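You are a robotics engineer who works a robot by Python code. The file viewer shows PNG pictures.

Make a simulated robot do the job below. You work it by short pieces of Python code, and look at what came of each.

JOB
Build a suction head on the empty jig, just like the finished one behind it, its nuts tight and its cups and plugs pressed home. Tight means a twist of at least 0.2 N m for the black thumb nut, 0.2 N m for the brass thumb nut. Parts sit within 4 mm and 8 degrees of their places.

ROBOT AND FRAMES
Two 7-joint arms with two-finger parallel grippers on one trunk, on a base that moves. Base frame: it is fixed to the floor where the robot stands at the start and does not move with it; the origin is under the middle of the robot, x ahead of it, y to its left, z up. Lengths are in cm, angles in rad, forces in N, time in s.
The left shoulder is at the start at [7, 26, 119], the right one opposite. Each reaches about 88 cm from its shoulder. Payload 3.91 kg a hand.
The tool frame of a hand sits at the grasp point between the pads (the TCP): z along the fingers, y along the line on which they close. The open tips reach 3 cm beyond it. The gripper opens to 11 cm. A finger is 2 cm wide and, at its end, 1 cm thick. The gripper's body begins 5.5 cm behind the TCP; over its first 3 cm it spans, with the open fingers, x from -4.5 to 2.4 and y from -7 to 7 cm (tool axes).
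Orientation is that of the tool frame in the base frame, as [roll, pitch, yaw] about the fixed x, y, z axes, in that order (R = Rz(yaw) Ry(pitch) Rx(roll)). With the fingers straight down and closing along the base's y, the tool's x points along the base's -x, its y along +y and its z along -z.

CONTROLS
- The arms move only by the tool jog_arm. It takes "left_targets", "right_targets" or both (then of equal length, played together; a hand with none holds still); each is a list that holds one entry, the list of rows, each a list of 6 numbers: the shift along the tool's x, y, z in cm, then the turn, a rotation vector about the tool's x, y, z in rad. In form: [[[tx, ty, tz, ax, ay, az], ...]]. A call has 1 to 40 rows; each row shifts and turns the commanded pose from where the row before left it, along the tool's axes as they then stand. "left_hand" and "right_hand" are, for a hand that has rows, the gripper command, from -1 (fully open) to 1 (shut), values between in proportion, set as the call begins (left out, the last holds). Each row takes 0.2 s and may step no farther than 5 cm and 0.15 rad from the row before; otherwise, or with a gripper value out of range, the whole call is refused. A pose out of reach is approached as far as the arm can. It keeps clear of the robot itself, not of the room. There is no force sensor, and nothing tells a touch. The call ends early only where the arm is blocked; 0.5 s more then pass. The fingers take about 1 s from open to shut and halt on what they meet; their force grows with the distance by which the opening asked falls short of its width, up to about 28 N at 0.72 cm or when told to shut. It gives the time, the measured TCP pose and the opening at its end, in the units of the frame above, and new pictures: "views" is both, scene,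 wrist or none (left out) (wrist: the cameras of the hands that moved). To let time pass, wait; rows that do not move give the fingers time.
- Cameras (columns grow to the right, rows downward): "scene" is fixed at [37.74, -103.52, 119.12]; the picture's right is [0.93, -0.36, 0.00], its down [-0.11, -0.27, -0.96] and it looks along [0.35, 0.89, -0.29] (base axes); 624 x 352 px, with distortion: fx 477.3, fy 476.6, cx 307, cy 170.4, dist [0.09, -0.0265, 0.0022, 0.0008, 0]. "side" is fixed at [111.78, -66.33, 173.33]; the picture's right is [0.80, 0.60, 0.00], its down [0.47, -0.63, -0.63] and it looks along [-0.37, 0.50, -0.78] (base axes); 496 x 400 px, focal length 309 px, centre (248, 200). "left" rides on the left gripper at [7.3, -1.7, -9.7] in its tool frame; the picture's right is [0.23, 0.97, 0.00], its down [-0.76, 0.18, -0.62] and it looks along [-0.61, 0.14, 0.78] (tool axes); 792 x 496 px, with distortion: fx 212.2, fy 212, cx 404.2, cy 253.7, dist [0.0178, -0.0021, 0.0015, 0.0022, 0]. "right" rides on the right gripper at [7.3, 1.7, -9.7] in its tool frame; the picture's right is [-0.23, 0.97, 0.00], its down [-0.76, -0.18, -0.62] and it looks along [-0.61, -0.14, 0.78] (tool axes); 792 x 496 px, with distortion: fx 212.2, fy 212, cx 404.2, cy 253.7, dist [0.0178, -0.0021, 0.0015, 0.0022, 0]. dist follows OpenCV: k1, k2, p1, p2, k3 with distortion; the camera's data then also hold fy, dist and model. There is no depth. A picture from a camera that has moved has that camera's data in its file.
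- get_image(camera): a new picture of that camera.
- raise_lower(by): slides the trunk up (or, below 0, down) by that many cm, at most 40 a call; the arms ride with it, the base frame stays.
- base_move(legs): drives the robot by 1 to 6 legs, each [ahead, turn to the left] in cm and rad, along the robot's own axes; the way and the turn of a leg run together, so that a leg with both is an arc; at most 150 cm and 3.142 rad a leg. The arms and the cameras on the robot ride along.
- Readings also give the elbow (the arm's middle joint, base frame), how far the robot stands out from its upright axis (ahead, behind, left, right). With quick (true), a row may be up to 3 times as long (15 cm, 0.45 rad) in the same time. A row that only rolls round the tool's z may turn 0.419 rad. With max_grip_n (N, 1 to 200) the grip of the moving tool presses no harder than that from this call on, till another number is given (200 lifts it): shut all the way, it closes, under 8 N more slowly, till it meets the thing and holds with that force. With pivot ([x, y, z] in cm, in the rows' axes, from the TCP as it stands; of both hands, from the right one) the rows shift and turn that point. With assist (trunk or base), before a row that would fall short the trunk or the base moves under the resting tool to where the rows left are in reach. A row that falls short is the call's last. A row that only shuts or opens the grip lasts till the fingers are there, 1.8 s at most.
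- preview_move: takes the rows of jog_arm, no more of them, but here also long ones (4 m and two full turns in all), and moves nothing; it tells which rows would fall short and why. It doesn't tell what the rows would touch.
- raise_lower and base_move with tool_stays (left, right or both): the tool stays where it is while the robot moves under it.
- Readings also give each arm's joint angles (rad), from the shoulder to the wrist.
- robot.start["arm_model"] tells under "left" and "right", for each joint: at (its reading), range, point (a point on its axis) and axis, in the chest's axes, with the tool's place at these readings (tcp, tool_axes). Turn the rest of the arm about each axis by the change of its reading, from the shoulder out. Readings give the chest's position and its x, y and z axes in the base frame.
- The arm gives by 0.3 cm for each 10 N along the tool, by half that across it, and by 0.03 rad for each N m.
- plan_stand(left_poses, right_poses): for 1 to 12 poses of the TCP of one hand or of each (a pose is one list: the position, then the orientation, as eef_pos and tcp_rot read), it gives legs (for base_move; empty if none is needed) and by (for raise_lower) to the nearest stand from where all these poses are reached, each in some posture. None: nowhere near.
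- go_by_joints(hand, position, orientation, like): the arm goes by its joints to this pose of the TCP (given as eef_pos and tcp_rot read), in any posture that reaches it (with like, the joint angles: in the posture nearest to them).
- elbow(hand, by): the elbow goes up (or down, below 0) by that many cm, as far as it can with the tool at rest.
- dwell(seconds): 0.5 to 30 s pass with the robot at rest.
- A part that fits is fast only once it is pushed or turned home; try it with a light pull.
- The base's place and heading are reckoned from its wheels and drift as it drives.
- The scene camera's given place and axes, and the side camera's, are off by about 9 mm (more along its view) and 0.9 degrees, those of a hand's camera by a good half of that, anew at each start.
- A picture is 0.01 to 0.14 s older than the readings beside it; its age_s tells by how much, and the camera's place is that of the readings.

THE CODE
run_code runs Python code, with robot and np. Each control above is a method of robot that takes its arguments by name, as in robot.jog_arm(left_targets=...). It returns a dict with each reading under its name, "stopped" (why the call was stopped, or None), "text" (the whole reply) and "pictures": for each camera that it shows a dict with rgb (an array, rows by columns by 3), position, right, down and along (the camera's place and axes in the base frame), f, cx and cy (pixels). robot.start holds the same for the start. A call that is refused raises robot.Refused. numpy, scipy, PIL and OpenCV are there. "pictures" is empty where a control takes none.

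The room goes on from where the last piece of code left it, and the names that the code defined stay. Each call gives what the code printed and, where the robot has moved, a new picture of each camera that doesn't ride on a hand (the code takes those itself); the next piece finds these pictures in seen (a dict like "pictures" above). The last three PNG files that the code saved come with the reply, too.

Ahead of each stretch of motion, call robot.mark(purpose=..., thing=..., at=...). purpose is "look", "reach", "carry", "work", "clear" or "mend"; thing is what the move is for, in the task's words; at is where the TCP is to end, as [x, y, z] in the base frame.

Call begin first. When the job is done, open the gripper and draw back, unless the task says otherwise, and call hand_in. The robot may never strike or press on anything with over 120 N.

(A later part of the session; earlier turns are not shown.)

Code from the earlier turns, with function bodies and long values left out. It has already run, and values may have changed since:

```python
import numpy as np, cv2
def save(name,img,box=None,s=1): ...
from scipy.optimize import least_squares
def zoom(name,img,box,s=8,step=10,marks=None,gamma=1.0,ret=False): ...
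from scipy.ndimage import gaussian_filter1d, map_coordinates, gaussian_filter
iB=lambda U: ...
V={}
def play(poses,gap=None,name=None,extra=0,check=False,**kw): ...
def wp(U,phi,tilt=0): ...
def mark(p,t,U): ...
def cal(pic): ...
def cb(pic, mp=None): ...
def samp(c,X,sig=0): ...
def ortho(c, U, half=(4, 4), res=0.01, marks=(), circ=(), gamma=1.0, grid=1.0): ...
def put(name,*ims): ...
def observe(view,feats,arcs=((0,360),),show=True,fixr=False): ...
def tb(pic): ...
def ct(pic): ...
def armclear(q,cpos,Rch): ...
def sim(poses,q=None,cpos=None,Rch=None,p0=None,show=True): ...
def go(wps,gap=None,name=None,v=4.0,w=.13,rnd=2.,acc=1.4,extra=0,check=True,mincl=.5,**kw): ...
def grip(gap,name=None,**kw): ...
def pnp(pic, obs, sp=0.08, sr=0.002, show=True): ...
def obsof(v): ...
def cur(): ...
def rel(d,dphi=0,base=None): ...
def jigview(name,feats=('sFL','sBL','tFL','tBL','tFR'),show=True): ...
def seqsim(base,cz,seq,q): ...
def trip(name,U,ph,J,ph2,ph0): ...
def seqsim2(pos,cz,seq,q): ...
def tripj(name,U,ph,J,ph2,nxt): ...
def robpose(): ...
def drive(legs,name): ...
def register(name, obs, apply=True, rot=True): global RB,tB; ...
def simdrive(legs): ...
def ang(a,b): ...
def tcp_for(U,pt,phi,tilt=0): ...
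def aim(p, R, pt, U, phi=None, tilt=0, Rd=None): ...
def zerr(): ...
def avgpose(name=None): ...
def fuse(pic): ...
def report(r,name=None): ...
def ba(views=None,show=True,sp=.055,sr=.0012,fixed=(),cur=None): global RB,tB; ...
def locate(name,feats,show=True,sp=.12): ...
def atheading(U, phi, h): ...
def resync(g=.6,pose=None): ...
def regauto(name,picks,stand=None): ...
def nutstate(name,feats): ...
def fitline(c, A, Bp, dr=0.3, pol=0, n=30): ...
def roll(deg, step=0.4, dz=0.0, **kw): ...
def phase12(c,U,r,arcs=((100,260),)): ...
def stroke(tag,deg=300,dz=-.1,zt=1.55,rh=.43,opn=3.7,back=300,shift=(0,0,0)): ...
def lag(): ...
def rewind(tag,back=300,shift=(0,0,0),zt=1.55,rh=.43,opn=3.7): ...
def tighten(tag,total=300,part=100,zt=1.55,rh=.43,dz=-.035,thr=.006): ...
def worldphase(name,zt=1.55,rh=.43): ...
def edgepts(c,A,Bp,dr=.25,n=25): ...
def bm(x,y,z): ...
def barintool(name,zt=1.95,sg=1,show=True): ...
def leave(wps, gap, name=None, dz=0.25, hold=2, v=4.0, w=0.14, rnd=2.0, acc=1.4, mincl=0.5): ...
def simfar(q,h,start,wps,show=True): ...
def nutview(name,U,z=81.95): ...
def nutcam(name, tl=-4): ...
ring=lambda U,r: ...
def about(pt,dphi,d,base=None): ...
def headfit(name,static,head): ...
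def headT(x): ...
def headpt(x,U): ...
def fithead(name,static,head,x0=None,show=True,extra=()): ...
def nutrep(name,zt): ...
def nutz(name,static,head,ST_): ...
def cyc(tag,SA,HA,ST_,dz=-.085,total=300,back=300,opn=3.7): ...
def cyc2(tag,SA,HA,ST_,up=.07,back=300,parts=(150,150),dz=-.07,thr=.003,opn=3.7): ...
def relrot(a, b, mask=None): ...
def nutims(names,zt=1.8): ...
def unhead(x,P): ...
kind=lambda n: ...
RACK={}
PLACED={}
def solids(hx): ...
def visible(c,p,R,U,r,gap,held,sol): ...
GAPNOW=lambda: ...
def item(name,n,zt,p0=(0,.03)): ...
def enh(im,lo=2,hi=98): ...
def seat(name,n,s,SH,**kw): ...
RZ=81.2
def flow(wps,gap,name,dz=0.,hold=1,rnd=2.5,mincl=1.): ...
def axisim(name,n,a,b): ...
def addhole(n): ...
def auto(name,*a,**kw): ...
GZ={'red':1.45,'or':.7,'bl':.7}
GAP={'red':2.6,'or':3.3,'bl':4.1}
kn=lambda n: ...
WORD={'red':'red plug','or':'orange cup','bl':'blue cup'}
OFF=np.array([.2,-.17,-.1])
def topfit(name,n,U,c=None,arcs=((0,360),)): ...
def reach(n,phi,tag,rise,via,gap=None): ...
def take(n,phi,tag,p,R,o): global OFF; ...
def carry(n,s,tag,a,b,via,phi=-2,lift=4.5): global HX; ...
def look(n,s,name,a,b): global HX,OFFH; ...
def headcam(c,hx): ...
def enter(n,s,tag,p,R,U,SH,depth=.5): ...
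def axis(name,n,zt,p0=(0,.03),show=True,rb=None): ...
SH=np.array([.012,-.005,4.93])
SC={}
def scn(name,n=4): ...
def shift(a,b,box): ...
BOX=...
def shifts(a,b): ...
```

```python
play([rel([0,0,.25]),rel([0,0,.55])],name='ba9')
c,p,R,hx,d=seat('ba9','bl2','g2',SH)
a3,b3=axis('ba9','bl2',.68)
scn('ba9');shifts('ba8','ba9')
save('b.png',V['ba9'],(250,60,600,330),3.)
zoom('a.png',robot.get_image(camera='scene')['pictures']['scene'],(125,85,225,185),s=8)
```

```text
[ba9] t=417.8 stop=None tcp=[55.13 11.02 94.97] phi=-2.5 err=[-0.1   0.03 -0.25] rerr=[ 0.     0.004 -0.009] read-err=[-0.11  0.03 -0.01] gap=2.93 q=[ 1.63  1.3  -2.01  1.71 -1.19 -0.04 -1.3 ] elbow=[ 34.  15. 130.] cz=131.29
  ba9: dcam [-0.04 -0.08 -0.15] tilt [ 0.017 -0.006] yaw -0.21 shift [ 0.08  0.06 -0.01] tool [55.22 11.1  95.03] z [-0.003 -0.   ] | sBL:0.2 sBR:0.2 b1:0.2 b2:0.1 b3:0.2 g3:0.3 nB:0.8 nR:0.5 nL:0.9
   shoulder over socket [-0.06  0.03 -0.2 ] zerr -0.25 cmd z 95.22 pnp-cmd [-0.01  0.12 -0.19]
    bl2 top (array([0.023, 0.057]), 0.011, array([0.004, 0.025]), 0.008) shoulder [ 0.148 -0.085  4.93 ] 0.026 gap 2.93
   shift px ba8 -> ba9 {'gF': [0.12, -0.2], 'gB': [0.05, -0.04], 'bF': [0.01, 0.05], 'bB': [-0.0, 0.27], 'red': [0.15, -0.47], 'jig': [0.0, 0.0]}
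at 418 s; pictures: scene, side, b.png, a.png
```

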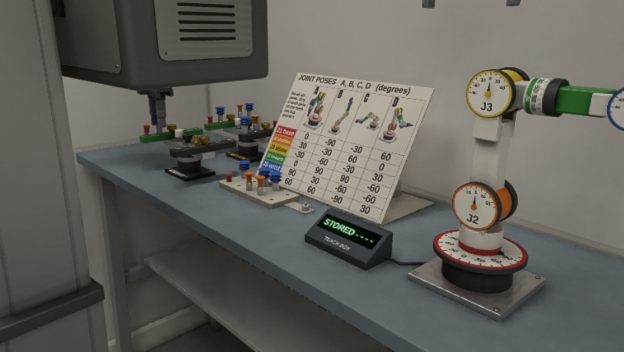

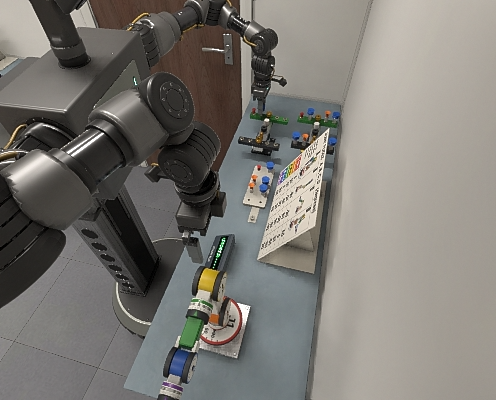

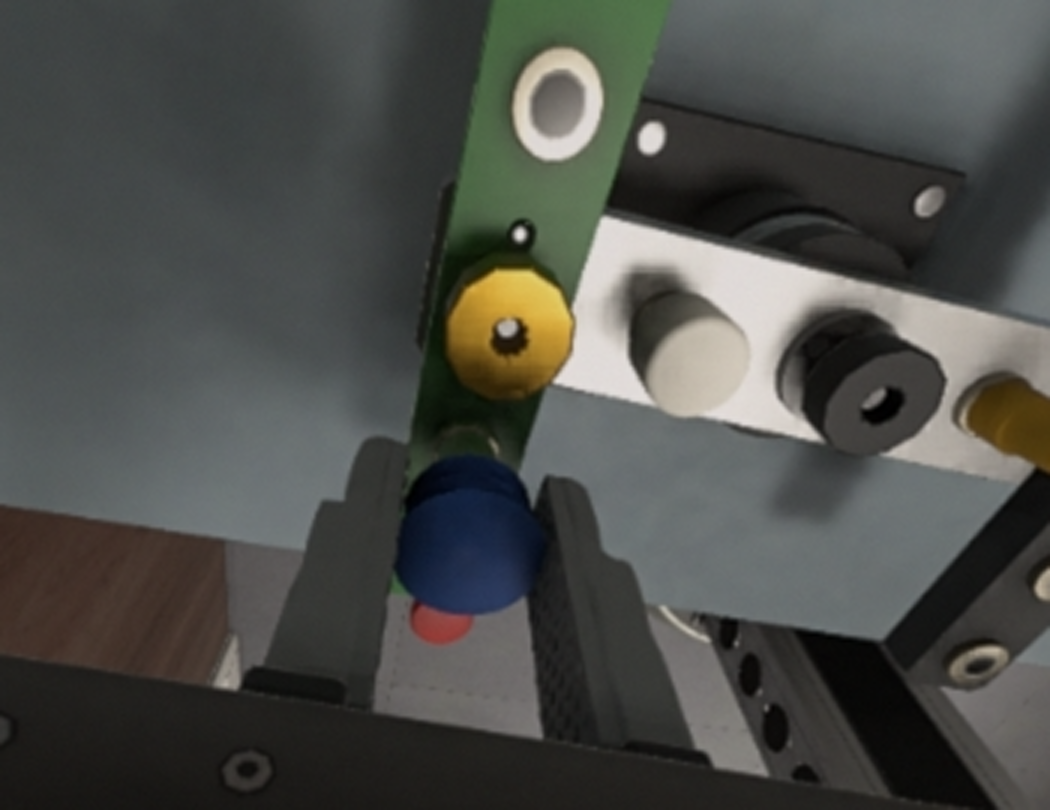

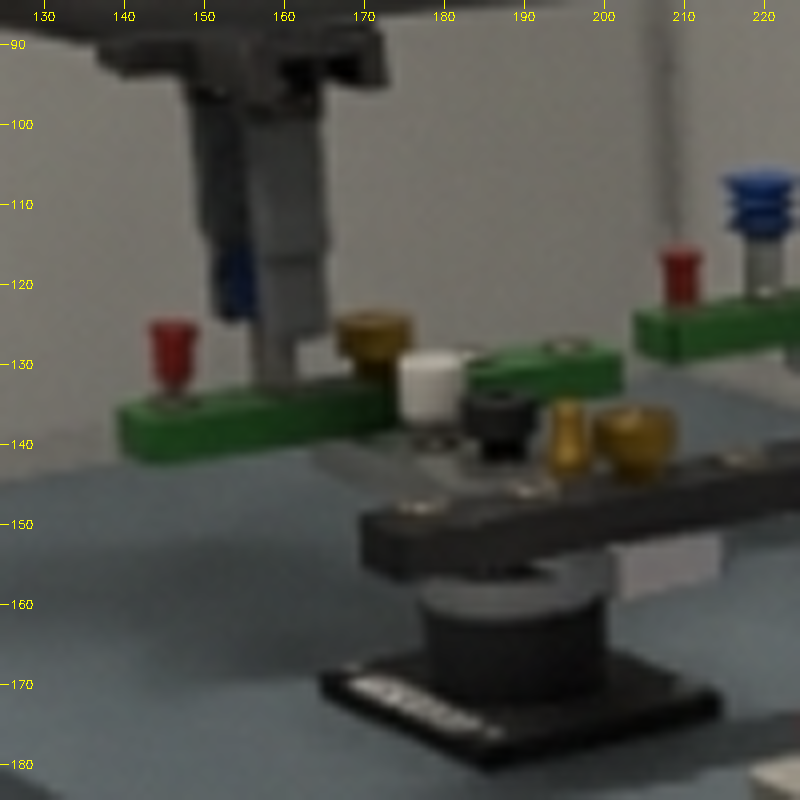

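```python
def reach(n,phi,tag,rise,via,gap=None,dz=0.):
    Ug=RACK[n]+[0,0,GZ[kn(n)]];Uh=RACK[n]+[0,0,3.8]
    ph0=np.degrees(np.arctan2(cur()[1][1,0],cur()[1][0,0]))
    mark('reach',WORD[kn(n)],Ug)
    wps=[rel([0,0,rise])]+[wp(U,ph0+(phi-ph0)*f) for U,f in via]+[wp(Uh+OFF+[0,0,3],phi),wp(Uh+OFF,phi)]
    flow(wps,GAP[kn(n)] if gap is None else gap,tag+'1',dz=dz,hold=2)
    c,p,R,hx=auto(tag+'1');o=topfit(tag+'1',n,RACK[n],c);print('   ',n,o[0].round(3),o[1:],'model',RACK[n].round(2))
    return c,p,R,o
PLACED['g2']=('bl2',94.39)
c,p,R,o=reach('or1',-45,'oa',4.2,[((57.5,-5,98.5),.5),((59.6,-16.5,96.),.9)],gap=3.9,dz=-.3)
scn('oa1');shifts('ba8','oa1')
save('b.png',V['oa1'],(250,60,600,330),3.)
zoom('a.png',robot.get_image(camera='scene')['pictures']['scene'],(125,85,245,185),s=8)
```

```text
sim ok clear toy,card,back,side [44.2  8.4 21.6 23.8] q [ 1.43  0.54 -1.97  1.94 -1.17 -0.28 -1.07] elbow [ 56.  -1. 125.] limit margin [1.25 0.94 0.55 0.41 0.15 1.73 1.72] dq 0.1
[oa1] t=421.7 stop=None tcp=[ 60.33 -22.32  89.11] phi=-45.1 err=[-0.13  0.03 -0.18] rerr=[ 0.007  0.001 -0.001] read-err=[-0.12  0.11  0.13] gap=3.9 q=[ 1.43  0.55 -1.96  1.95 -1.18 -0.28 -1.07] elbow=[ 56.  -1. 125.] cz=131.24
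  oa1: dcam [-0.12  0.05 -0.01] tilt [-0.001  0.003] yaw -0.01 shift [ 0. -0. -0.] tool [ 60.32 -22.13  89.21] z [-0.     0.006] | sBR:0.7 tFR:0.2 bl1:0.5 bl3:0.9 bl4:0.8 or1:0.9 or2:0.2 h_bl2:0.7 h_brf:0.0 h_wh:0.2 b4:0.0 g4:0.0
    or1 [ 60.287 -22.302  85.49 ] (np.float64(1.138), 0.019) model [ 60.32 -22.25  85.49]
   shift px ba8 -> oa1 {'gF': [-0.06, -0.01], 'gB': [0.03, 0.02], 'bF': [0.18, -0.13], 'bB': [0.08, 0.04], 'red': [0.01, 0.02], 'jig': [0.03, 0.01]}
at 422 s; pictures: scene, side, b.png, a.png
```

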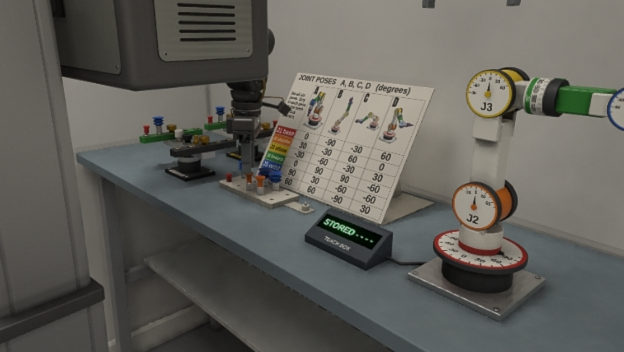

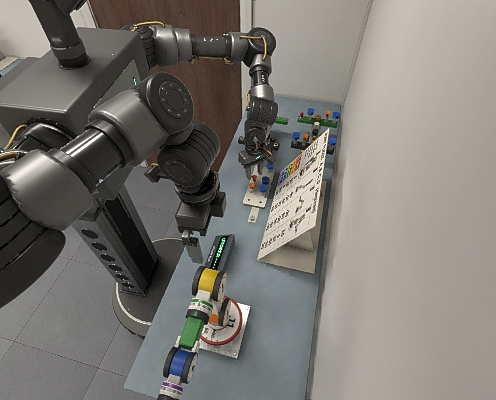

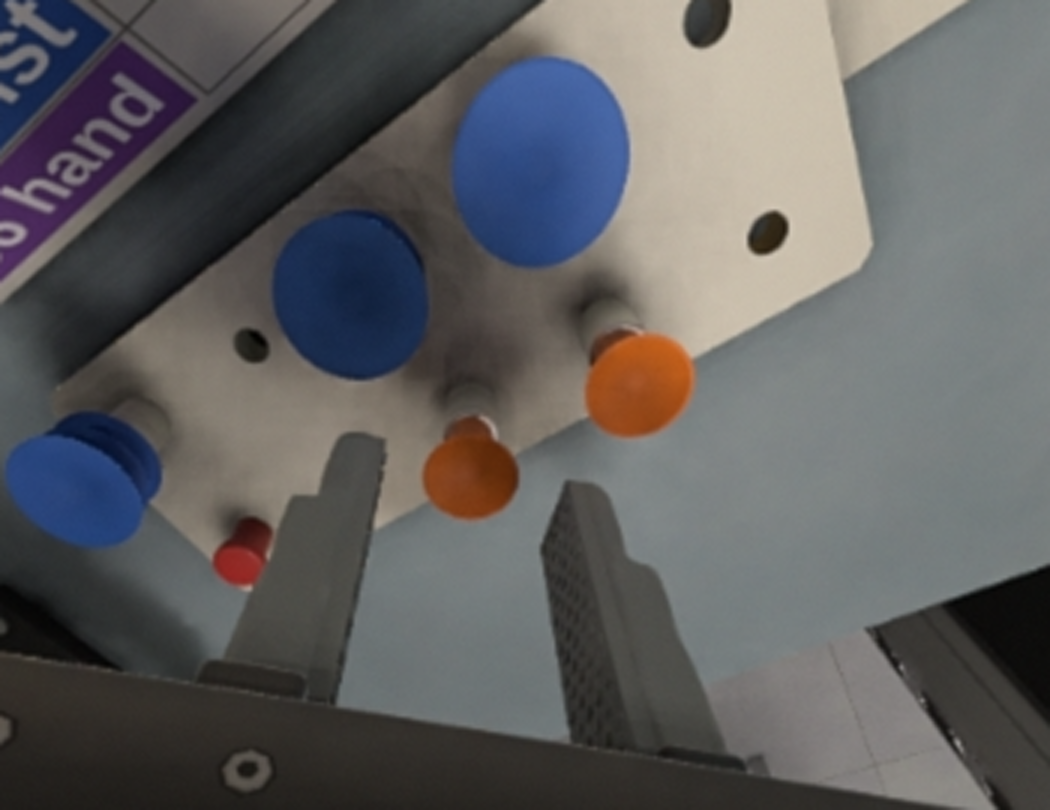

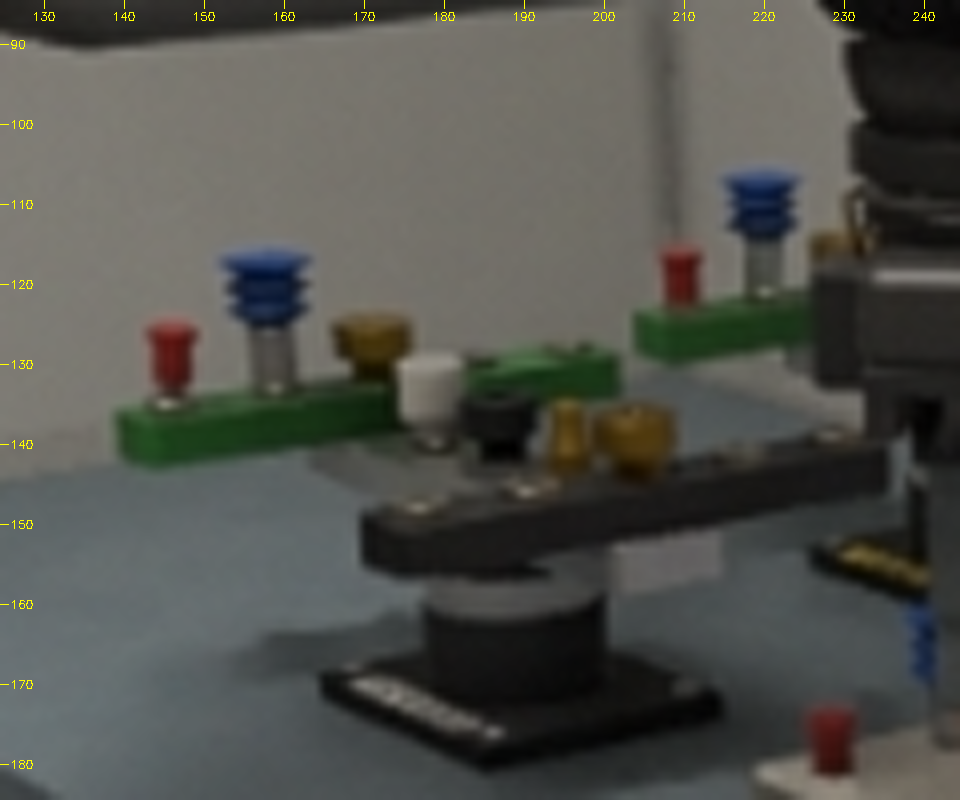

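```python
o=(.5*(o[0]+RACK['or1']),)
a,b=take('or1',-45,'oa',p,R,o)
k=ct(V['oa3'])
i1=ortho(k,[0,0,a[2]],half=(2.2,2.2),res=.008,gamma=.6,circ=[(a,1.15)])
i2=ortho(k,[.3,0,b[2]],half=(2.2,2.2),res=.008,gamma=.7,circ=[(b,.74)])
put('a.png',i1,i2);save('b.png',V['oa3'],(250,60,600,330),3.)
```

```text
sim ok clear toy,card,back,side [44.1  6.9 21.6 41. ] q [ 1.37  0.53 -1.98  1.87 -1.13 -0.31 -1.13] elbow [ 56.  -2. 123.] limit margin [1.55 0.93 0.59 0.59 0.3  1.69 1.87] dq 0.04
[oa2] t=422.6 stop=None tcp=[ 60.31 -22.37  86.24] phi=-45.1 err=[-0.15  0.08 -0.04] rerr=[ 0.007 -0.001 -0.002] read-err=[-0.17 -0.06 -0.03] gap=3.9 q=[ 1.37  0.53 -1.98  1.88 -1.13 -0.32 -1.13] elbow=[ 56.  -2. 123.] cz=131.1
  oa2: dcam [-0.2   0.02  0.02] tilt [0.001 0.001] yaw 0.13 shift [ 0. -0. -0.] tool [ 60.31 -22.22  86.23] z [0.    0.006] | bl1:0.7 bl3:1.0 bl4:0.7 or1:1.3 or2:0.2 h_brf:0.1 h_wh:0.2 b4:0.0
    open: top in tool [0.043 0.089 0.737] (np.float64(1.13), 0.014)
[oa3] t=423.6 stop=None tcp=[ 60.32 -22.38  86.23] phi=-45.1 err=[-0.14  0.08 -0.05] rerr=[ 0.007 -0.001 -0.002] read-err=[-0.17 -0.06 -0.04] gap=2.07 q=[ 1.37  0.53 -1.98  1.88 -1.13 -0.32 -1.13] elbow=[ 56.  -2. 123.] cz=131.1
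  oa3: dcam [-0.17  0.01  0.03] tilt [-0.     0.002] yaw -0.08 shift [-0. -0. -0.] tool [ 60.3  -22.24  86.19] z [0.001 0.007] | bl1:0.5 bl3:1.0 bl4:1.2 or2:0.2 red1:0.2 h_brf:0.1 h_wh:0.0 b4:0.0 g3:0.0
    or1 top (array([-0.048,  0.051]), 0.02) shoulder [-0.004  0.007  5.01 ] 0.011 gap 2.07
at 424 s; pictures: scene, side, a.png, b.png
```

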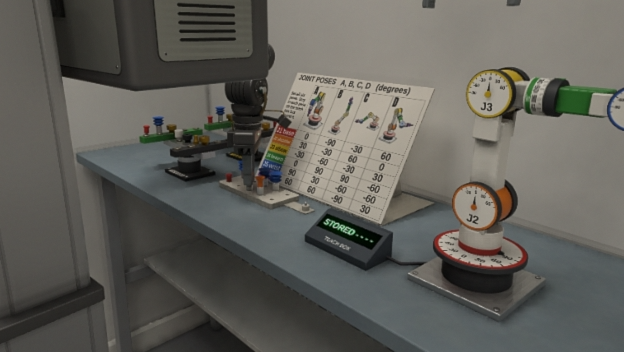

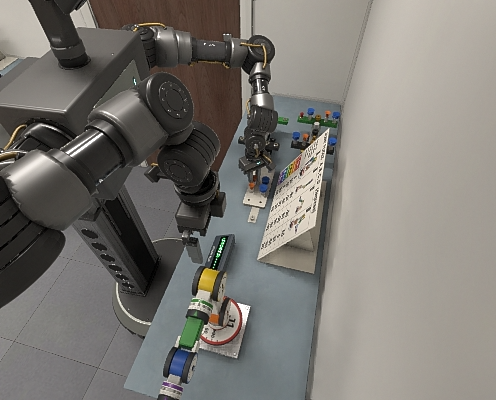

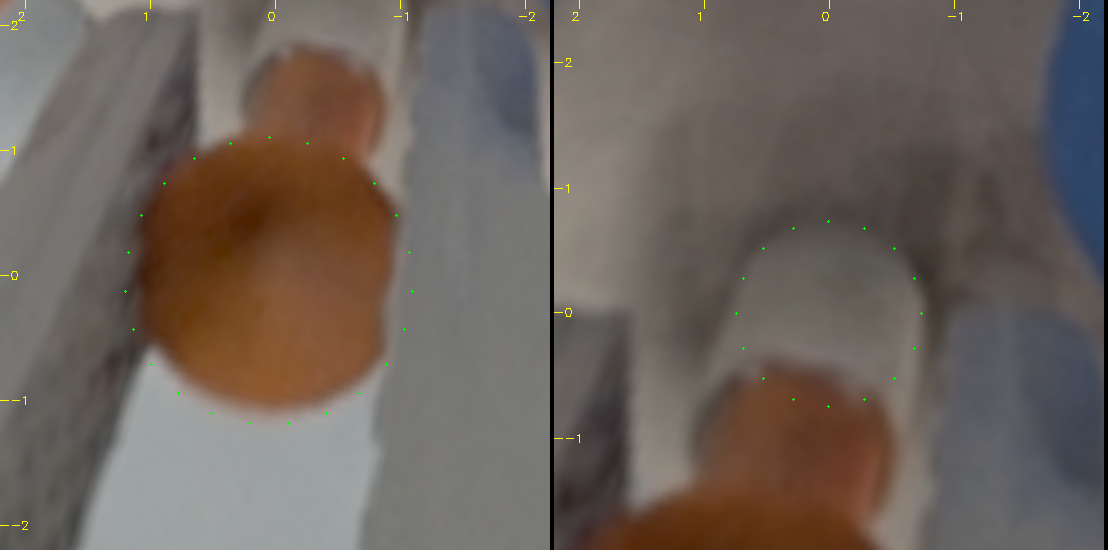

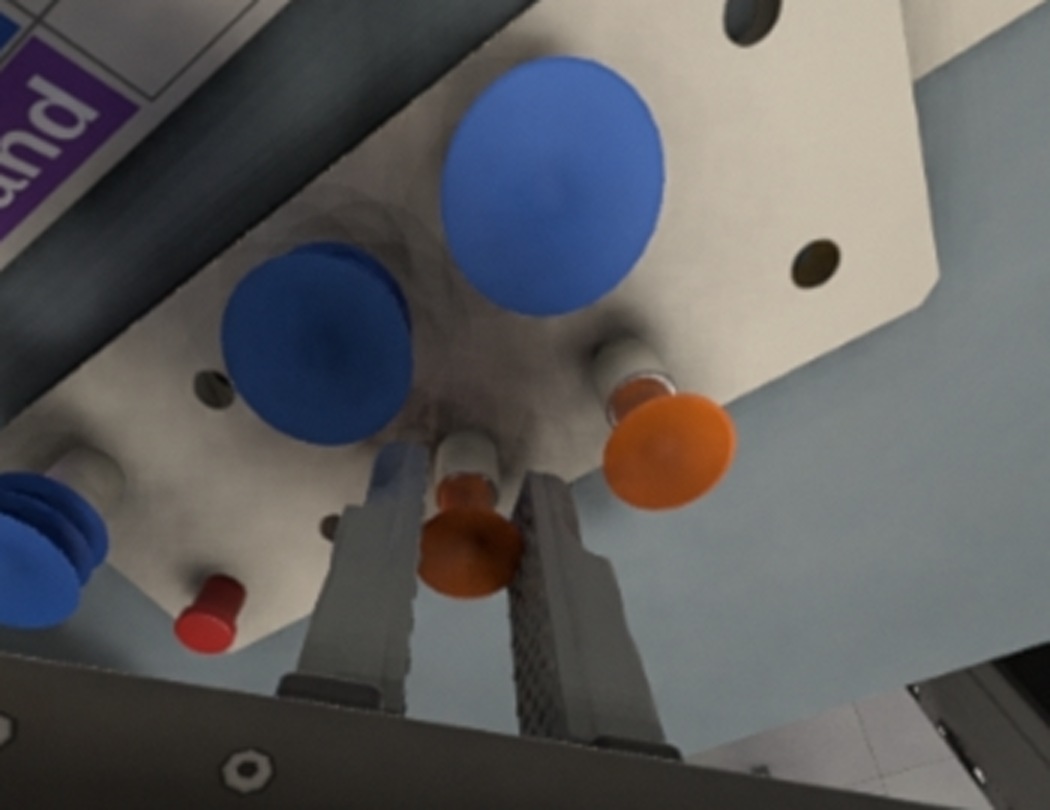

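```python
a=np.array([.01,.04,a[2]])
c,p,R,hx,U,a2,b2=carry('or1','g3','oa',a,b,[((61,-18.5,97.),.25),((62.2,-4,99.2),.8)],lift=6.5)
def show(name,a2,b2,r):
    k=ct(V[name])
    i1=ortho(k,[0,0,a2[2]],half=(2.2,2.2),res=.008,gamma=.6,circ=[(a2,r)])
    i2=ortho(k,[.6,0,b2[2]],half=(2.2,2.2),res=.008,gamma=.7,circ=[(b2,.74)])
    put('a.png',i1,i2);save('b.png',V[name],(250,60,600,330),3.)
show('oa4',a2,b2,1.13)
```

```text
sim ok clear toy,card,back,side [44.1  7.4 19.5 26.3] q [ 1.64  1.12 -1.97  1.49 -1.23  0.06 -1.32] elbow [ 40.  13. 131.] limit margin [1.29 0.94 0.59 0.46 0.17 1.7  1.68] dq 0.1
[oa4] t=426.8 stop=None tcp=[62.49 10.81 96.81] phi=-2.4 err=[ 0.11  0.05 -0.07] rerr=[ 0.007  0.002 -0.007] read-err=[-0.16  0.04 -0.04] gap=2.07 q=[ 1.69  1.12 -2.06  1.5  -1.19  0.07 -1.31] elbow=[ 40.  13. 132.] cz=131.15
  oa4: dcam [-0.03  0.01 -0.03] tilt [ 0.011 -0.001] yaw -0.3 shift [ 0.04  0.04 -0.01] tool [62.41 10.88 96.82] z [-0.002  0.006] | sBL:0.2 sBR:0.5 bl3:0.2 bl4:0.6 or2:0.5 h_or1:0.7 b1:0.4 b2:0.1 b3:0.1 b4:0.4 g4:0.1 nB:0.8 nR:0.4
    or1 top (array([-0.021,  0.004]), 0.038) shoulder [-0.018  0.013  5.01 ] 0.007 gap 2.07
    socket model [62.468 10.922 90.249] hole [ 0.028 -0.022] 0.014 rim [-0.011  0.058] 0.007 zerr -0.09
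at 427 s; pictures: scene, side, a.png, b.png
```

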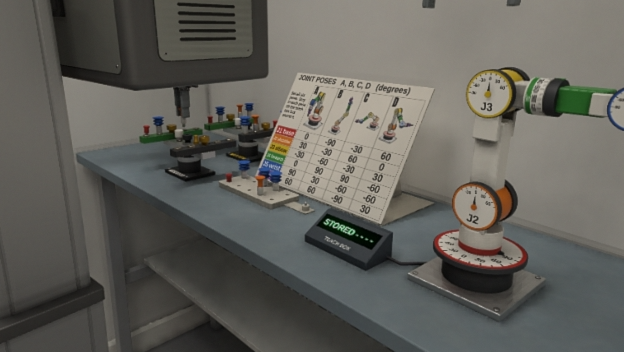

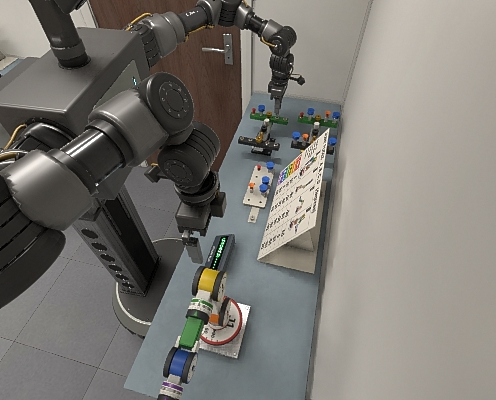

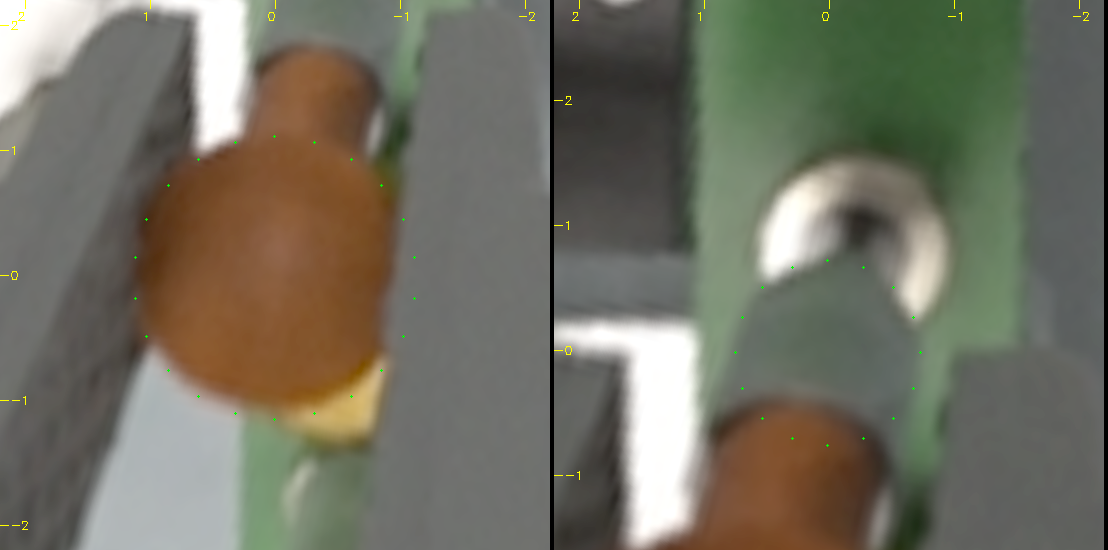

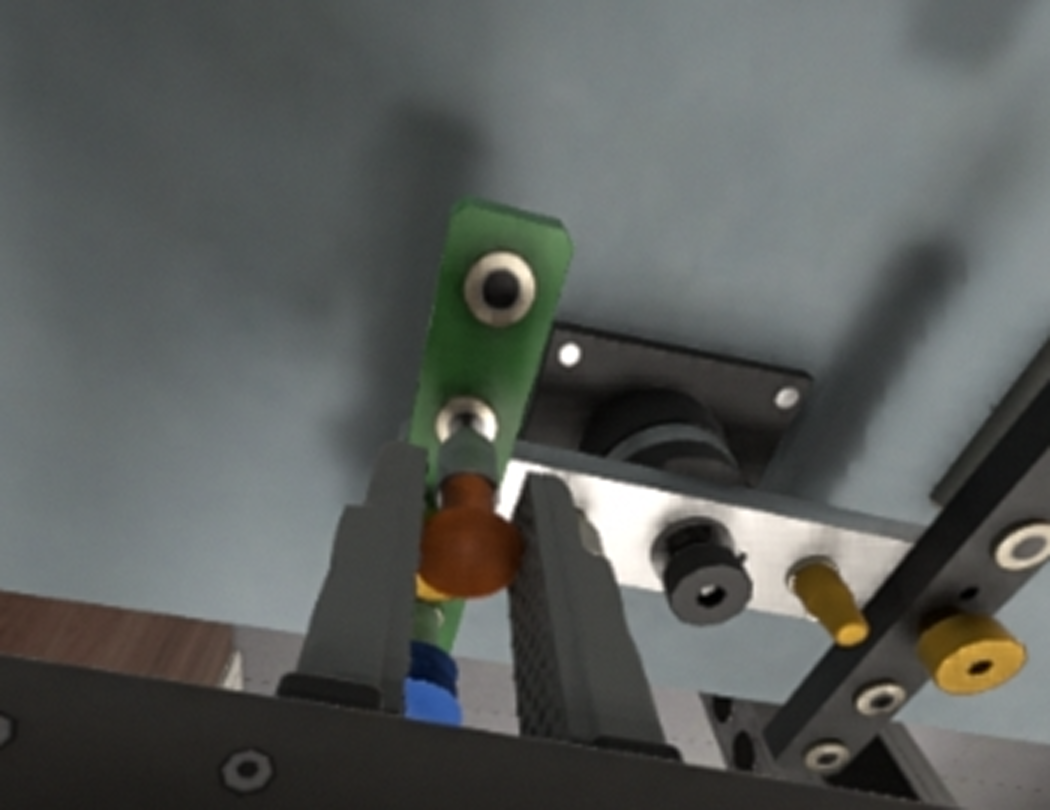

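```python
ZS=89.96
def st(name,n,s,SH,ref):
    c,p,R,hx,d=seat(name,n,s,SH);axis(name,n,SH[2]-(kind(n)['top']-RZ));scn(name);shifts(ref,name)
    print('   gap to seat',round(p[2]-SH[2]-ZS,2));return c,p,R,hx,d
def pics(name):
    save('b.png',V[name],(250,60,600,330),2.5)
    zoom('a.png',robot.get_image(camera='scene')['pictures']['scene'],(125,95,245,185),s=7)
SH=np.array([-.012,.01,5.01]);scn('oa4')
e=p+R@SH-np.array([62.37,10.96,ZS]);print(e)
dz=e[2]-.4
play([rel([-e[0]*.85,-e[1]*.85,-dz*f]) for f in (.25,.6,.88,1.)],name='oa5')
c,p,R,hx,d=st('oa5','or1','g3',SH,'oa4');pics('oa5')
```

```text
[ 0.015 -0.061  1.848]
[oa5] t=428.1 stop=None tcp=[62.28 10.94 95.44] phi=-2.4 err=[-0.09  0.12  0.02] rerr=[ 0.006  0.002 -0.008] read-err=[-0.02 -0.05  0.04] gap=2.07 q=[ 1.65  1.11 -2.06  1.48 -1.16  0.07 -1.31] elbow=[ 41.  13. 131.] cz=131.14
  oa5: dcam [ 0.04 -0.09 -0.04] tilt [ 0.012 -0.   ] yaw -0.31 shift [ 0.04  0.04 -0.01] tool [62.37 10.91 95.44] z [-0.001  0.006] | sBL:0.3 sBR:0.6 bl3:0.2 or2:0.3 h_or1:0.4 b2:0.1 b3:0.1 b4:0.3 g4:0.1 nB:1.0 nR:0.4
   shoulder over socket [-0.12  0.02  0.17] zerr 0.04 cmd z 95.43 pnp-cmd [0.01 0.09 0.01]
    or1 top (array([-0.002,  0.023]), 0.017) shoulder [ 0.317 -0.032  5.01 ] 0.017 gap 2.07
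   shift px oa4 -> oa5 {'gF': [0.01, 0.01], 'gB': [-0.0, -0.0], 'bF': [0.01, 0.0], 'bB': [0.01, 0.01], 'red': [0.01, 0.01], 'jig': [0.01, 0.0]}
   gap to seat 0.47
at 428 s; pictures: scene, side, b.png, a.png
```

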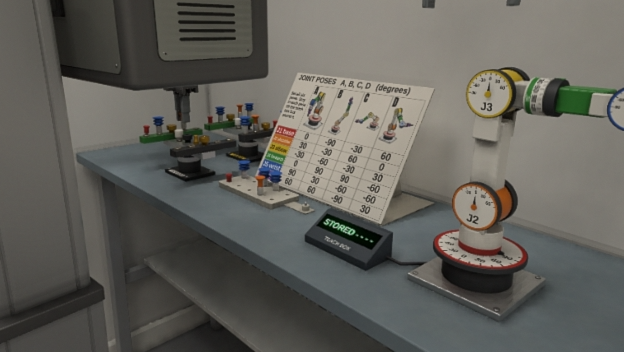

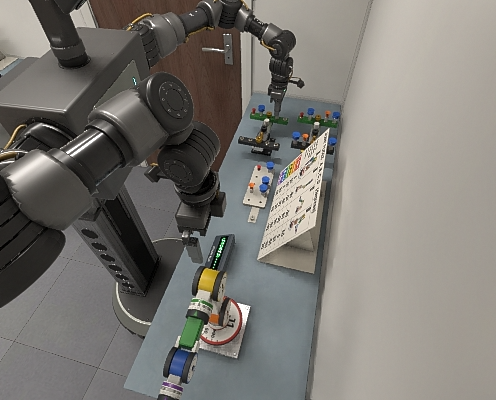

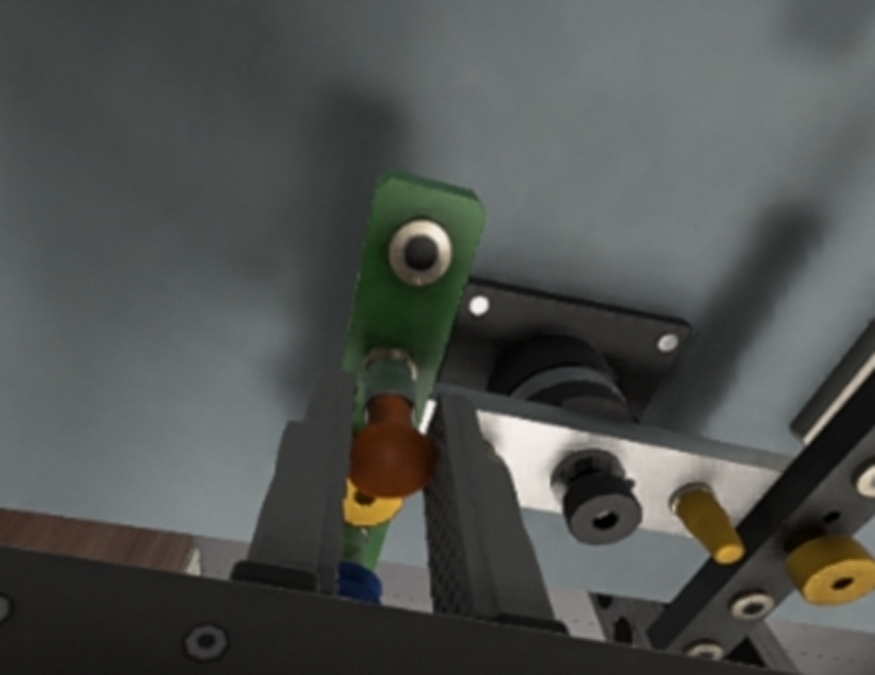

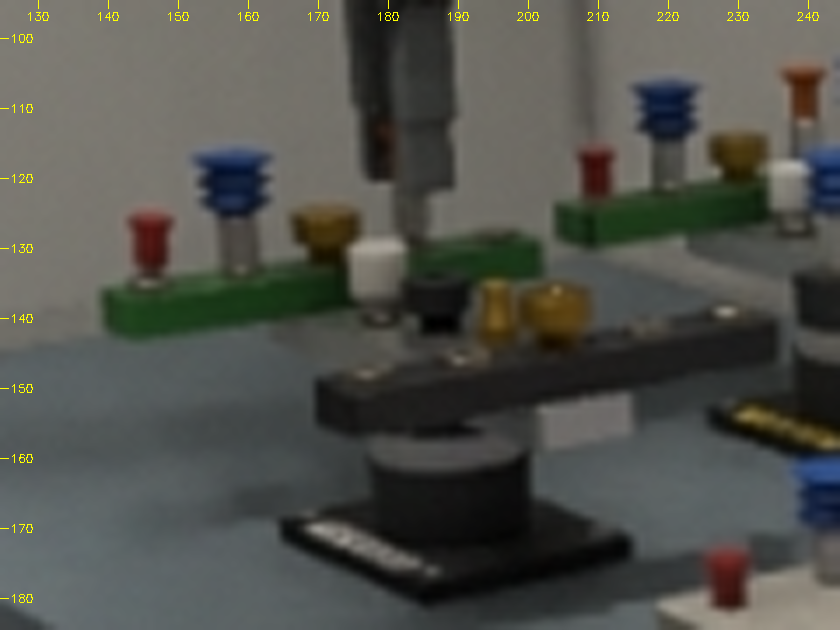

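```python
def moved(a,b): return max(np.abs(shift(a,b,BOX[k])).max() for k in ('gF','bF','red'))
mark('work','orange cup',cur()[0]-[0,0,.6])
play([rel([.02,.01,-.18]),rel([.03,.02,-.36])],name='oa6')
c,p,R,hx,d=st('oa6','or1','g3',SH,'oa4')
if moved('oa4','oa6')<.4:
    play([rel([0,0,-.18]),rel([0,.01,-.36])],name='oa7')
    c,p,R,hx,d=st('oa7','or1','g3',SH,'oa4');pics('oa7')
else: pics('oa6')
```

```text
[oa6] t=428.8 stop=None tcp=[62.31 10.8  95.02] phi=-2.4 err=[-0.09 -0.04 -0.04] rerr=[ 0.005 -0.    -0.008] read-err=[-0.05  0.07  0.2 ] gap=2.07 q=[ 1.64  1.11 -2.06  1.48 -1.15  0.07 -1.32] elbow=[ 41.  13. 131.] cz=131.14
  oa6: dcam [-0.05 -0.11 -0.01] tilt [ 0.013 -0.002] yaw -0.33 shift [ 0.04  0.05 -0.01] tool [62.37 10.92 95.06] z [0.    0.005] | sBL:0.3 sBR:0.6 bl3:0.4 or2:0.4 h_or1:0.4 b2:0.3 b3:0.2 b4:0.4 g4:0.1 nB:0.9 nR:0.4
   shoulder over socket [-0.11  0.01 -0.22] zerr 0.06 cmd z 95.07 pnp-cmd [-0.03  0.08 -0.  ]
    or1 top (array([-0.081,  0.024]), 0.032) shoulder [ 0.171 -0.053  5.01 ] 0.026 gap 2.07
   shift px oa4 -> oa6 {'gF': [0.01, 0.01], 'gB': [-0.0, -0.01], 'bF': [0.01, 0.0], 'bB': [0.01, 0.01], 'red': [0.01, 0.01], 'jig': [0.0, 0.0]}
   gap to seat 0.09
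[oa7] t=429.4 stop=None tcp=[62.39 10.87 95.09] phi=-2.3 err=[-0.01  0.02  0.39] rerr=[ 0.     0.001 -0.006] read-err=[-0.14 -0.    0.11] gap=2.07 q=[ 1.64  1.1  -2.06  1.47 -1.14  0.07 -1.32] elbow=[ 41.  13. 131.] cz=131.24
  oa7: dcam [-0.02 -0.11  0.05] tilt [ 0.012 -0.001] yaw -0.34 shift [ 0.03  0.04 -0.01] tool [62.37 10.93 95.04] z [-0.     0.002] | sBL:0.3 sBR:0.5 bl3:0.4 or2:0.4 h_or1:0.5 b2:0.2 b3:0.3 b4:0.4 g4:0.1 nB:0.8 nR:0.4
   shoulder over socket [-0.11  0.   -0.22] zerr 0.44 cmd z 94.71 pnp-cmd [-0.03  0.08  0.33]
    or1 top (array([-0.078,  0.016]), 0.036) shoulder [0.134 0.025 5.01 ] 0.027 gap 2.07
   shift px oa4 -> oa7 {'gF': [0.04, 0.01], 'gB': [0.01, 0.0], 'bF': [0.04, -0.0], 'bB': [0.01, 0.03], 'red': [-0.0, 0.01], 'jig': [0.01, 0.01]}
   gap to seat 0.07
at 429 s; pictures: scene, side, b.png, a.png
```

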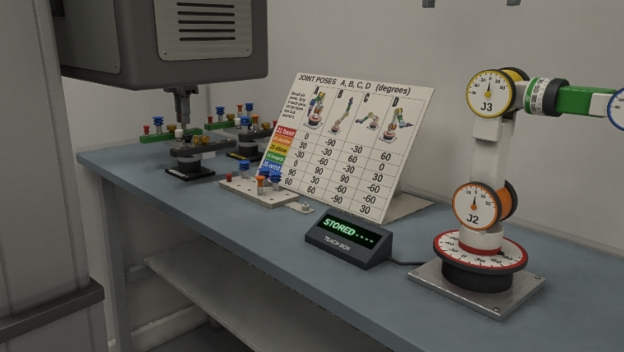

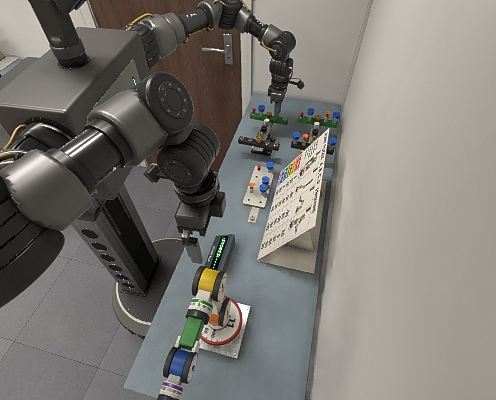

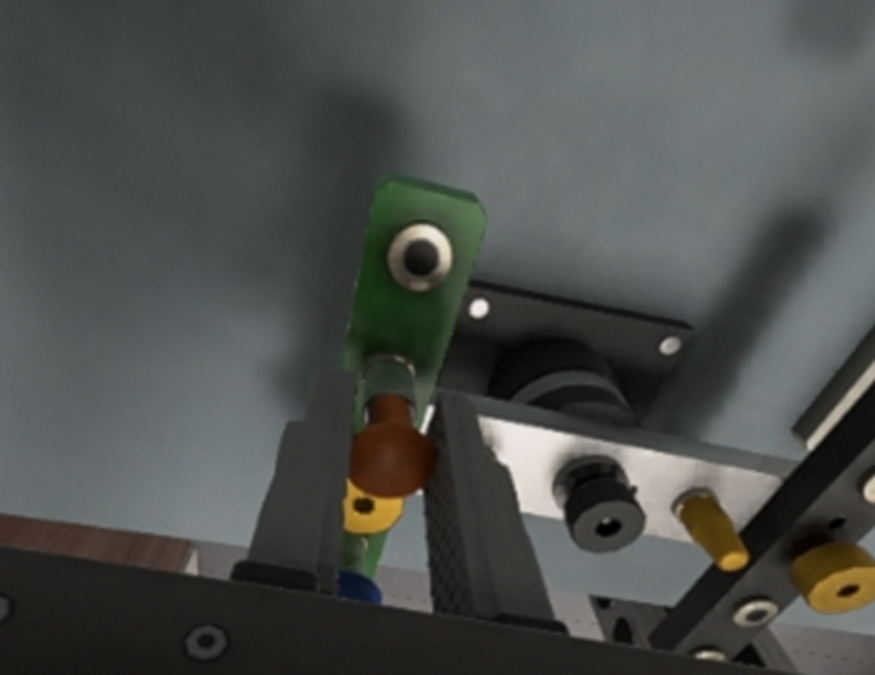

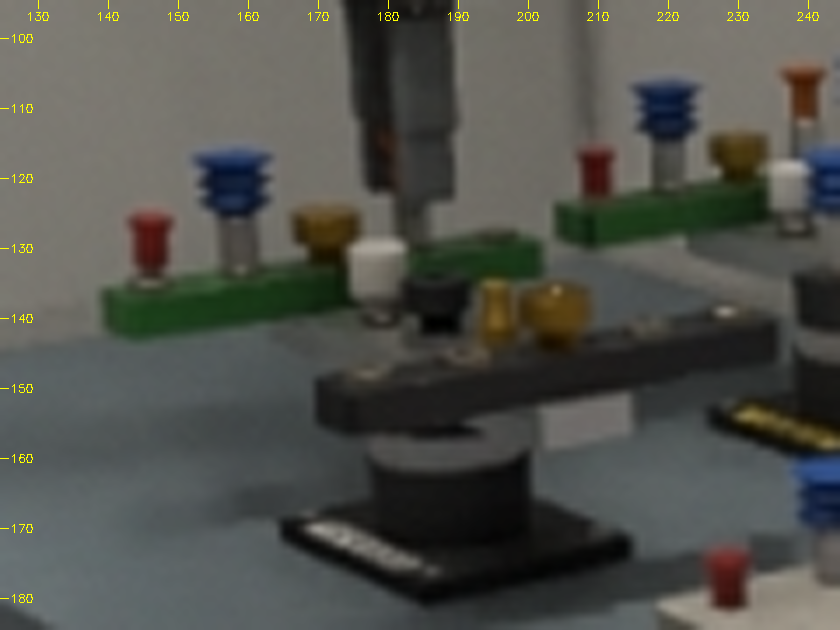

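```python
play([rel([0,0,.35]),rel([0,0,.66])],name='oa8')
c,p,R,hx,d8=st('oa8','or1','g3',SH,'oa4')
if d8[2]<d[2]+.07:
    PLACED['g3']=('or1',94.37)
    c,p,R,o=reach('bl1',-45,'bb',4.2,[((63.3,-4,98.7),.6),((64.6,-11.5,96.5),.95)],gap=4.1,dz=-.3)
    scn('bb1');shifts('oa4','bb1');pics('bb1')
else: pics('oa8')
```

```text
[oa8] t=430.1 stop=None tcp=[62.33 10.85 95.03] phi=-2.4 err=[-0.06  0.   -0.33] rerr=[ 0.003  0.002 -0.007] read-err=[-0.17 -0.    0.09] gap=2.07 q=[ 1.65  1.11 -2.06  1.48 -1.15  0.07 -1.32] elbow=[ 41.  13. 131.] cz=131.19
  oa8: dcam [ 0.01 -0.06 -0.13] tilt [ 0.02  -0.004] yaw -0.32 shift [ 0.05  0.05 -0.01] tool [62.37 10.88 95.14] z [-0.002  0.002] | sBL:0.3 sBR:0.6 bl3:0.5 or2:0.5 h_or1:0.4 b2:0.1 b3:0.2 b4:0.3 g4:0.1 nB:1.0 nR:0.4
   shoulder over socket [-0.11  0.   -0.22] zerr -0.29 cmd z 95.37 pnp-cmd [-0.02  0.03 -0.22]
    or1 top (array([-0.091,  0.033]), 0.031) shoulder [0.136 0.025 5.01 ] 0.024 gap 2.07
   shift px oa4 -> oa8 {'gF': [0.02, -0.01], 'gB': [0.01, -0.04], 'bF': [0.01, 0.02], 'bB': [0.13, 0.11], 'red': [-0.0, -0.14], 'jig': [0.01, 0.0]}
   gap to seat 0.17
sim ok clear toy,card,back,side [52.9  4.4 17.  26.3] q [ 1.49  0.67 -2.04  1.75 -1.07 -0.15 -1.38] elbow [ 53.   3. 127.] limit margin [1.23 1.07 0.51 0.64 0.21 1.86 1.62] dq 0.09
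[bb1] t=433.4 stop=None tcp=[ 64.98 -14.04  89.17] phi=-45.3 err=[-0.08 -0.03 -0.13] rerr=[ 0.005  0.001 -0.005] read-err=[-0.12  0.26  0.01] gap=4.09 q=[ 1.5   0.68 -2.03  1.76 -1.08 -0.15 -1.38] elbow=[ 53.   3. 127.] cz=130.87
  bb1: dcam [-0.1   0.03 -0.01] tilt [0. 0.] yaw -0.3 shift [0. 0. 0.] tool [ 64.96 -13.81  89.2 ] z [-0.     0.005] | tFR:0.0 bl1:1.2 bl3:0.8 bl4:0.5 or2:0.5 h_bl2:0.4 h_brf:0.4 h_or1:0.1 h_red2:0.2
    bl1 [ 64.983 -13.857  85.45 ] (np.float64(1.454), 0.02) model [ 64.92 -13.86  85.45]
   shift px oa4 -> bb1 {'gF': [0.05, -0.01], 'gB': [0.05, 0.07], 'bF': [0.09, -0.08], 'bB': [-0.03, 0.04], 'red': [0.03, -0.04], 'jig': [0.07, -0.0]}
at 433 s; pictures: scene, side, b.png, a.png
```

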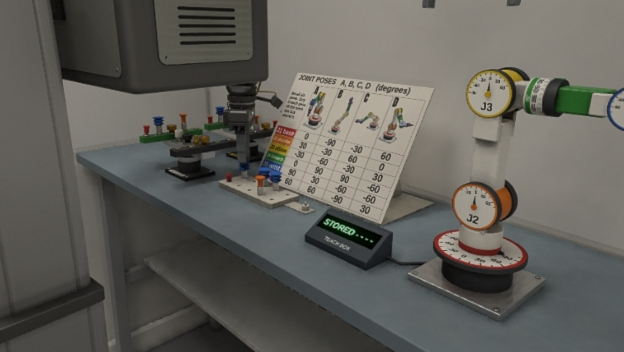

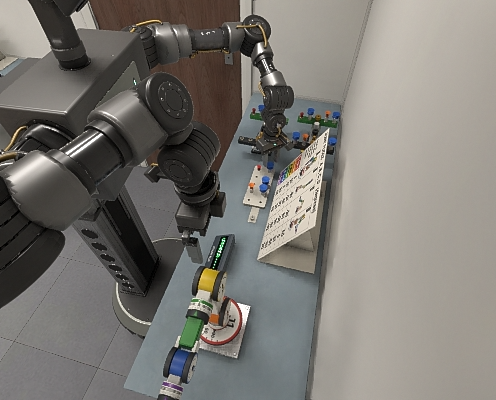

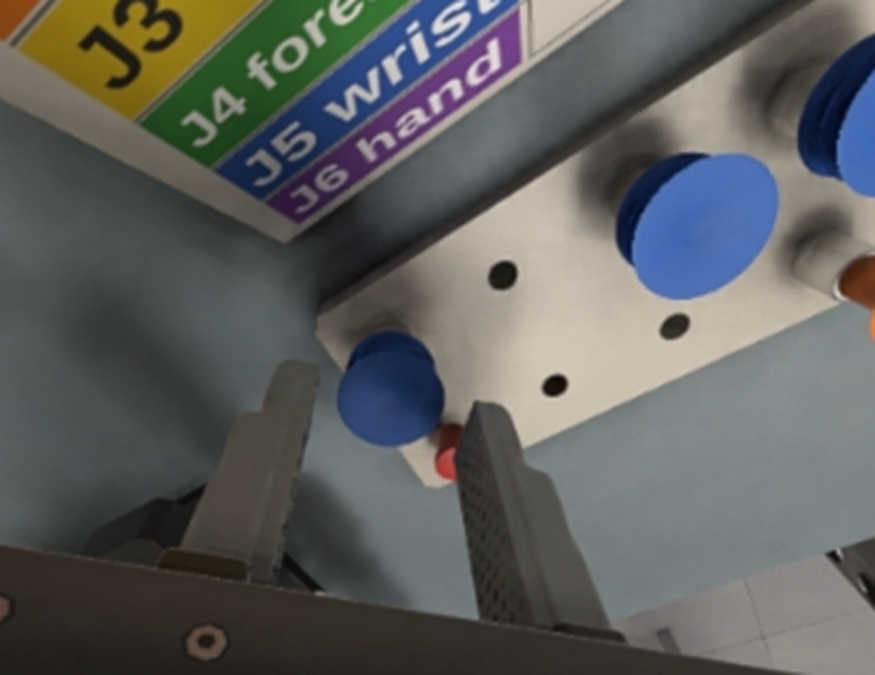

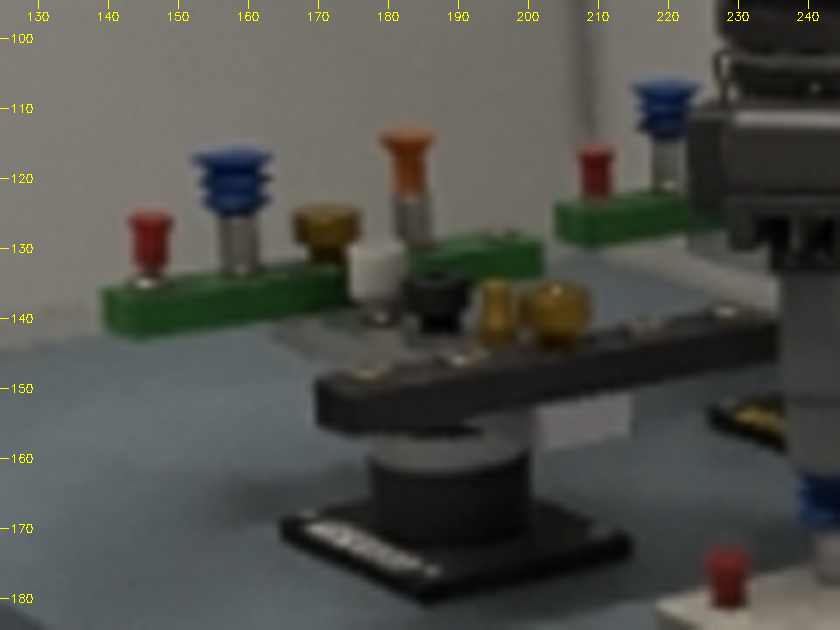

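```python
o=(RACK['bl1']+np.array([.01,0,0]),)
a,b=take('bl1',-45,'bb',p,R,o)
assert np.abs(b[:2]).max()<.15
c,p,R,hx,U,a2,b2=carry('bl1','g4','bb',a,b,[((65,-11.5,97.3),.2),((65.8,-1,99.2),.8)],lift=6.)
show('bb4',a2,b2,1.53)
```

```text
sim ok clear toy,card,back,side [52.9  2.9 17.  36.9] q [ 1.43  0.66 -2.04  1.69 -1.03 -0.17 -1.42] elbow [ 53.   2. 125.] limit margin [1.49 1.06 0.52 0.77 0.39 1.84 1.58] dq 0.03
[bb2] t=434.4 stop=None tcp=[ 64.86 -13.92  86.24] phi=-45.2 err=[-0.2   0.12 -0.01] rerr=[ 0.003  0.001 -0.004] read-err=[-0.09  0.12 -0.09] gap=4.09 q=[ 1.43  0.66 -2.04  1.7  -1.03 -0.18 -1.42] elbow=[ 53.   2. 125.] cz=130.87
  bb2: dcam [-0.08 -0.02 -0.02] tilt [0. 0.] yaw -0.3 shift [0. 0. 0.] tool [ 64.89 -13.79  86.19] z [0.001 0.003] | tFR:0.1 bl1:0.6 bl3:1.3 bl4:0.3 or2:0.4 h_bl2:0.4 h_or1:0.3 h_red2:0.3
    open: top in tool [0.115 0.101 0.743] (np.float64(1.52), 0.031)
[bb3] t=435.4 stop=None tcp=[ 64.83 -14.01  86.14] phi=-45.1 err=[-0.19  0.06 -0.1 ] rerr=[ 0.006 -0.    -0.003] read-err=[0.02 0.08 0.04] gap=2.83 q=[ 1.43  0.66 -2.04  1.7  -1.03 -0.18 -1.42] elbow=[ 53.   2. 125.] cz=130.87
  bb3: dcam [-0.08  0.05  0.  ] tilt [0. 0.] yaw -0.3 shift [0. 0. 0.] tool [ 64.85 -13.88  86.19] z [0.001 0.005] | tFR:0.0 bl3:0.9 bl4:0.2 or2:0.8 h_bl2:0.2 h_red2:0.2
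    bl1 top (array([0.034, 0.043]), 0.006, array([0.024, 0.022]), 0.011) shoulder [-0.091 -0.015  4.991] 0.021 gap 2.83
sim ok clear toy,card,back,side [52.9  3.4 15.8 28.2] q [ 1.66  1.01 -2.04  1.34 -1.2   0.13 -1.35] elbow [ 44.  11. 132.] limit margin [1.26 1.06 0.53 0.65 0.2  1.84 1.59] dq 0.11
[bb4] t=438.3 stop=None tcp=[66.06 10.82 96.85] phi=-2.1 err=[-0.04  0.13 -0.06] rerr=[ 0.006  0.001 -0.002] read-err=[-0.15 -0.08  0.07] gap=2.83 q=[ 1.67  1.02 -2.05  1.35 -1.2   0.13 -1.35] elbow=[ 44.  11. 131.] cz=130.75
  bb4: dcam [-0.04 -0.07 -0.12] tilt [0.002 0.001] yaw -0.44 shift [ 0.06  0.05 -0.01] tool [66.11 10.84 96.93] z [-0.001  0.006] | sBL:0.3 sBR:0.6 tFL:0.2 tFR:0.2 bl3:0.6 bl4:0.6 or2:0.3 h_bl2:0.4 h_or1:0.3 b2:0.3 b3:0.1 b4:0.1 nR:0.4
    bl1 top (array([0.031, 0.03 ]), 0.011, array([0.01 , 0.017]), 0.005) shoulder [-0.009  0.025  4.991] 0.007 gap 2.83
    socket model [66.121 10.884 90.128] hole [-0.042 -0.069] 0.007 rim [-0.112 -0.026] 0.008 zerr -0.03
at 438 s; pictures: scene, side, a.png, b.png
```

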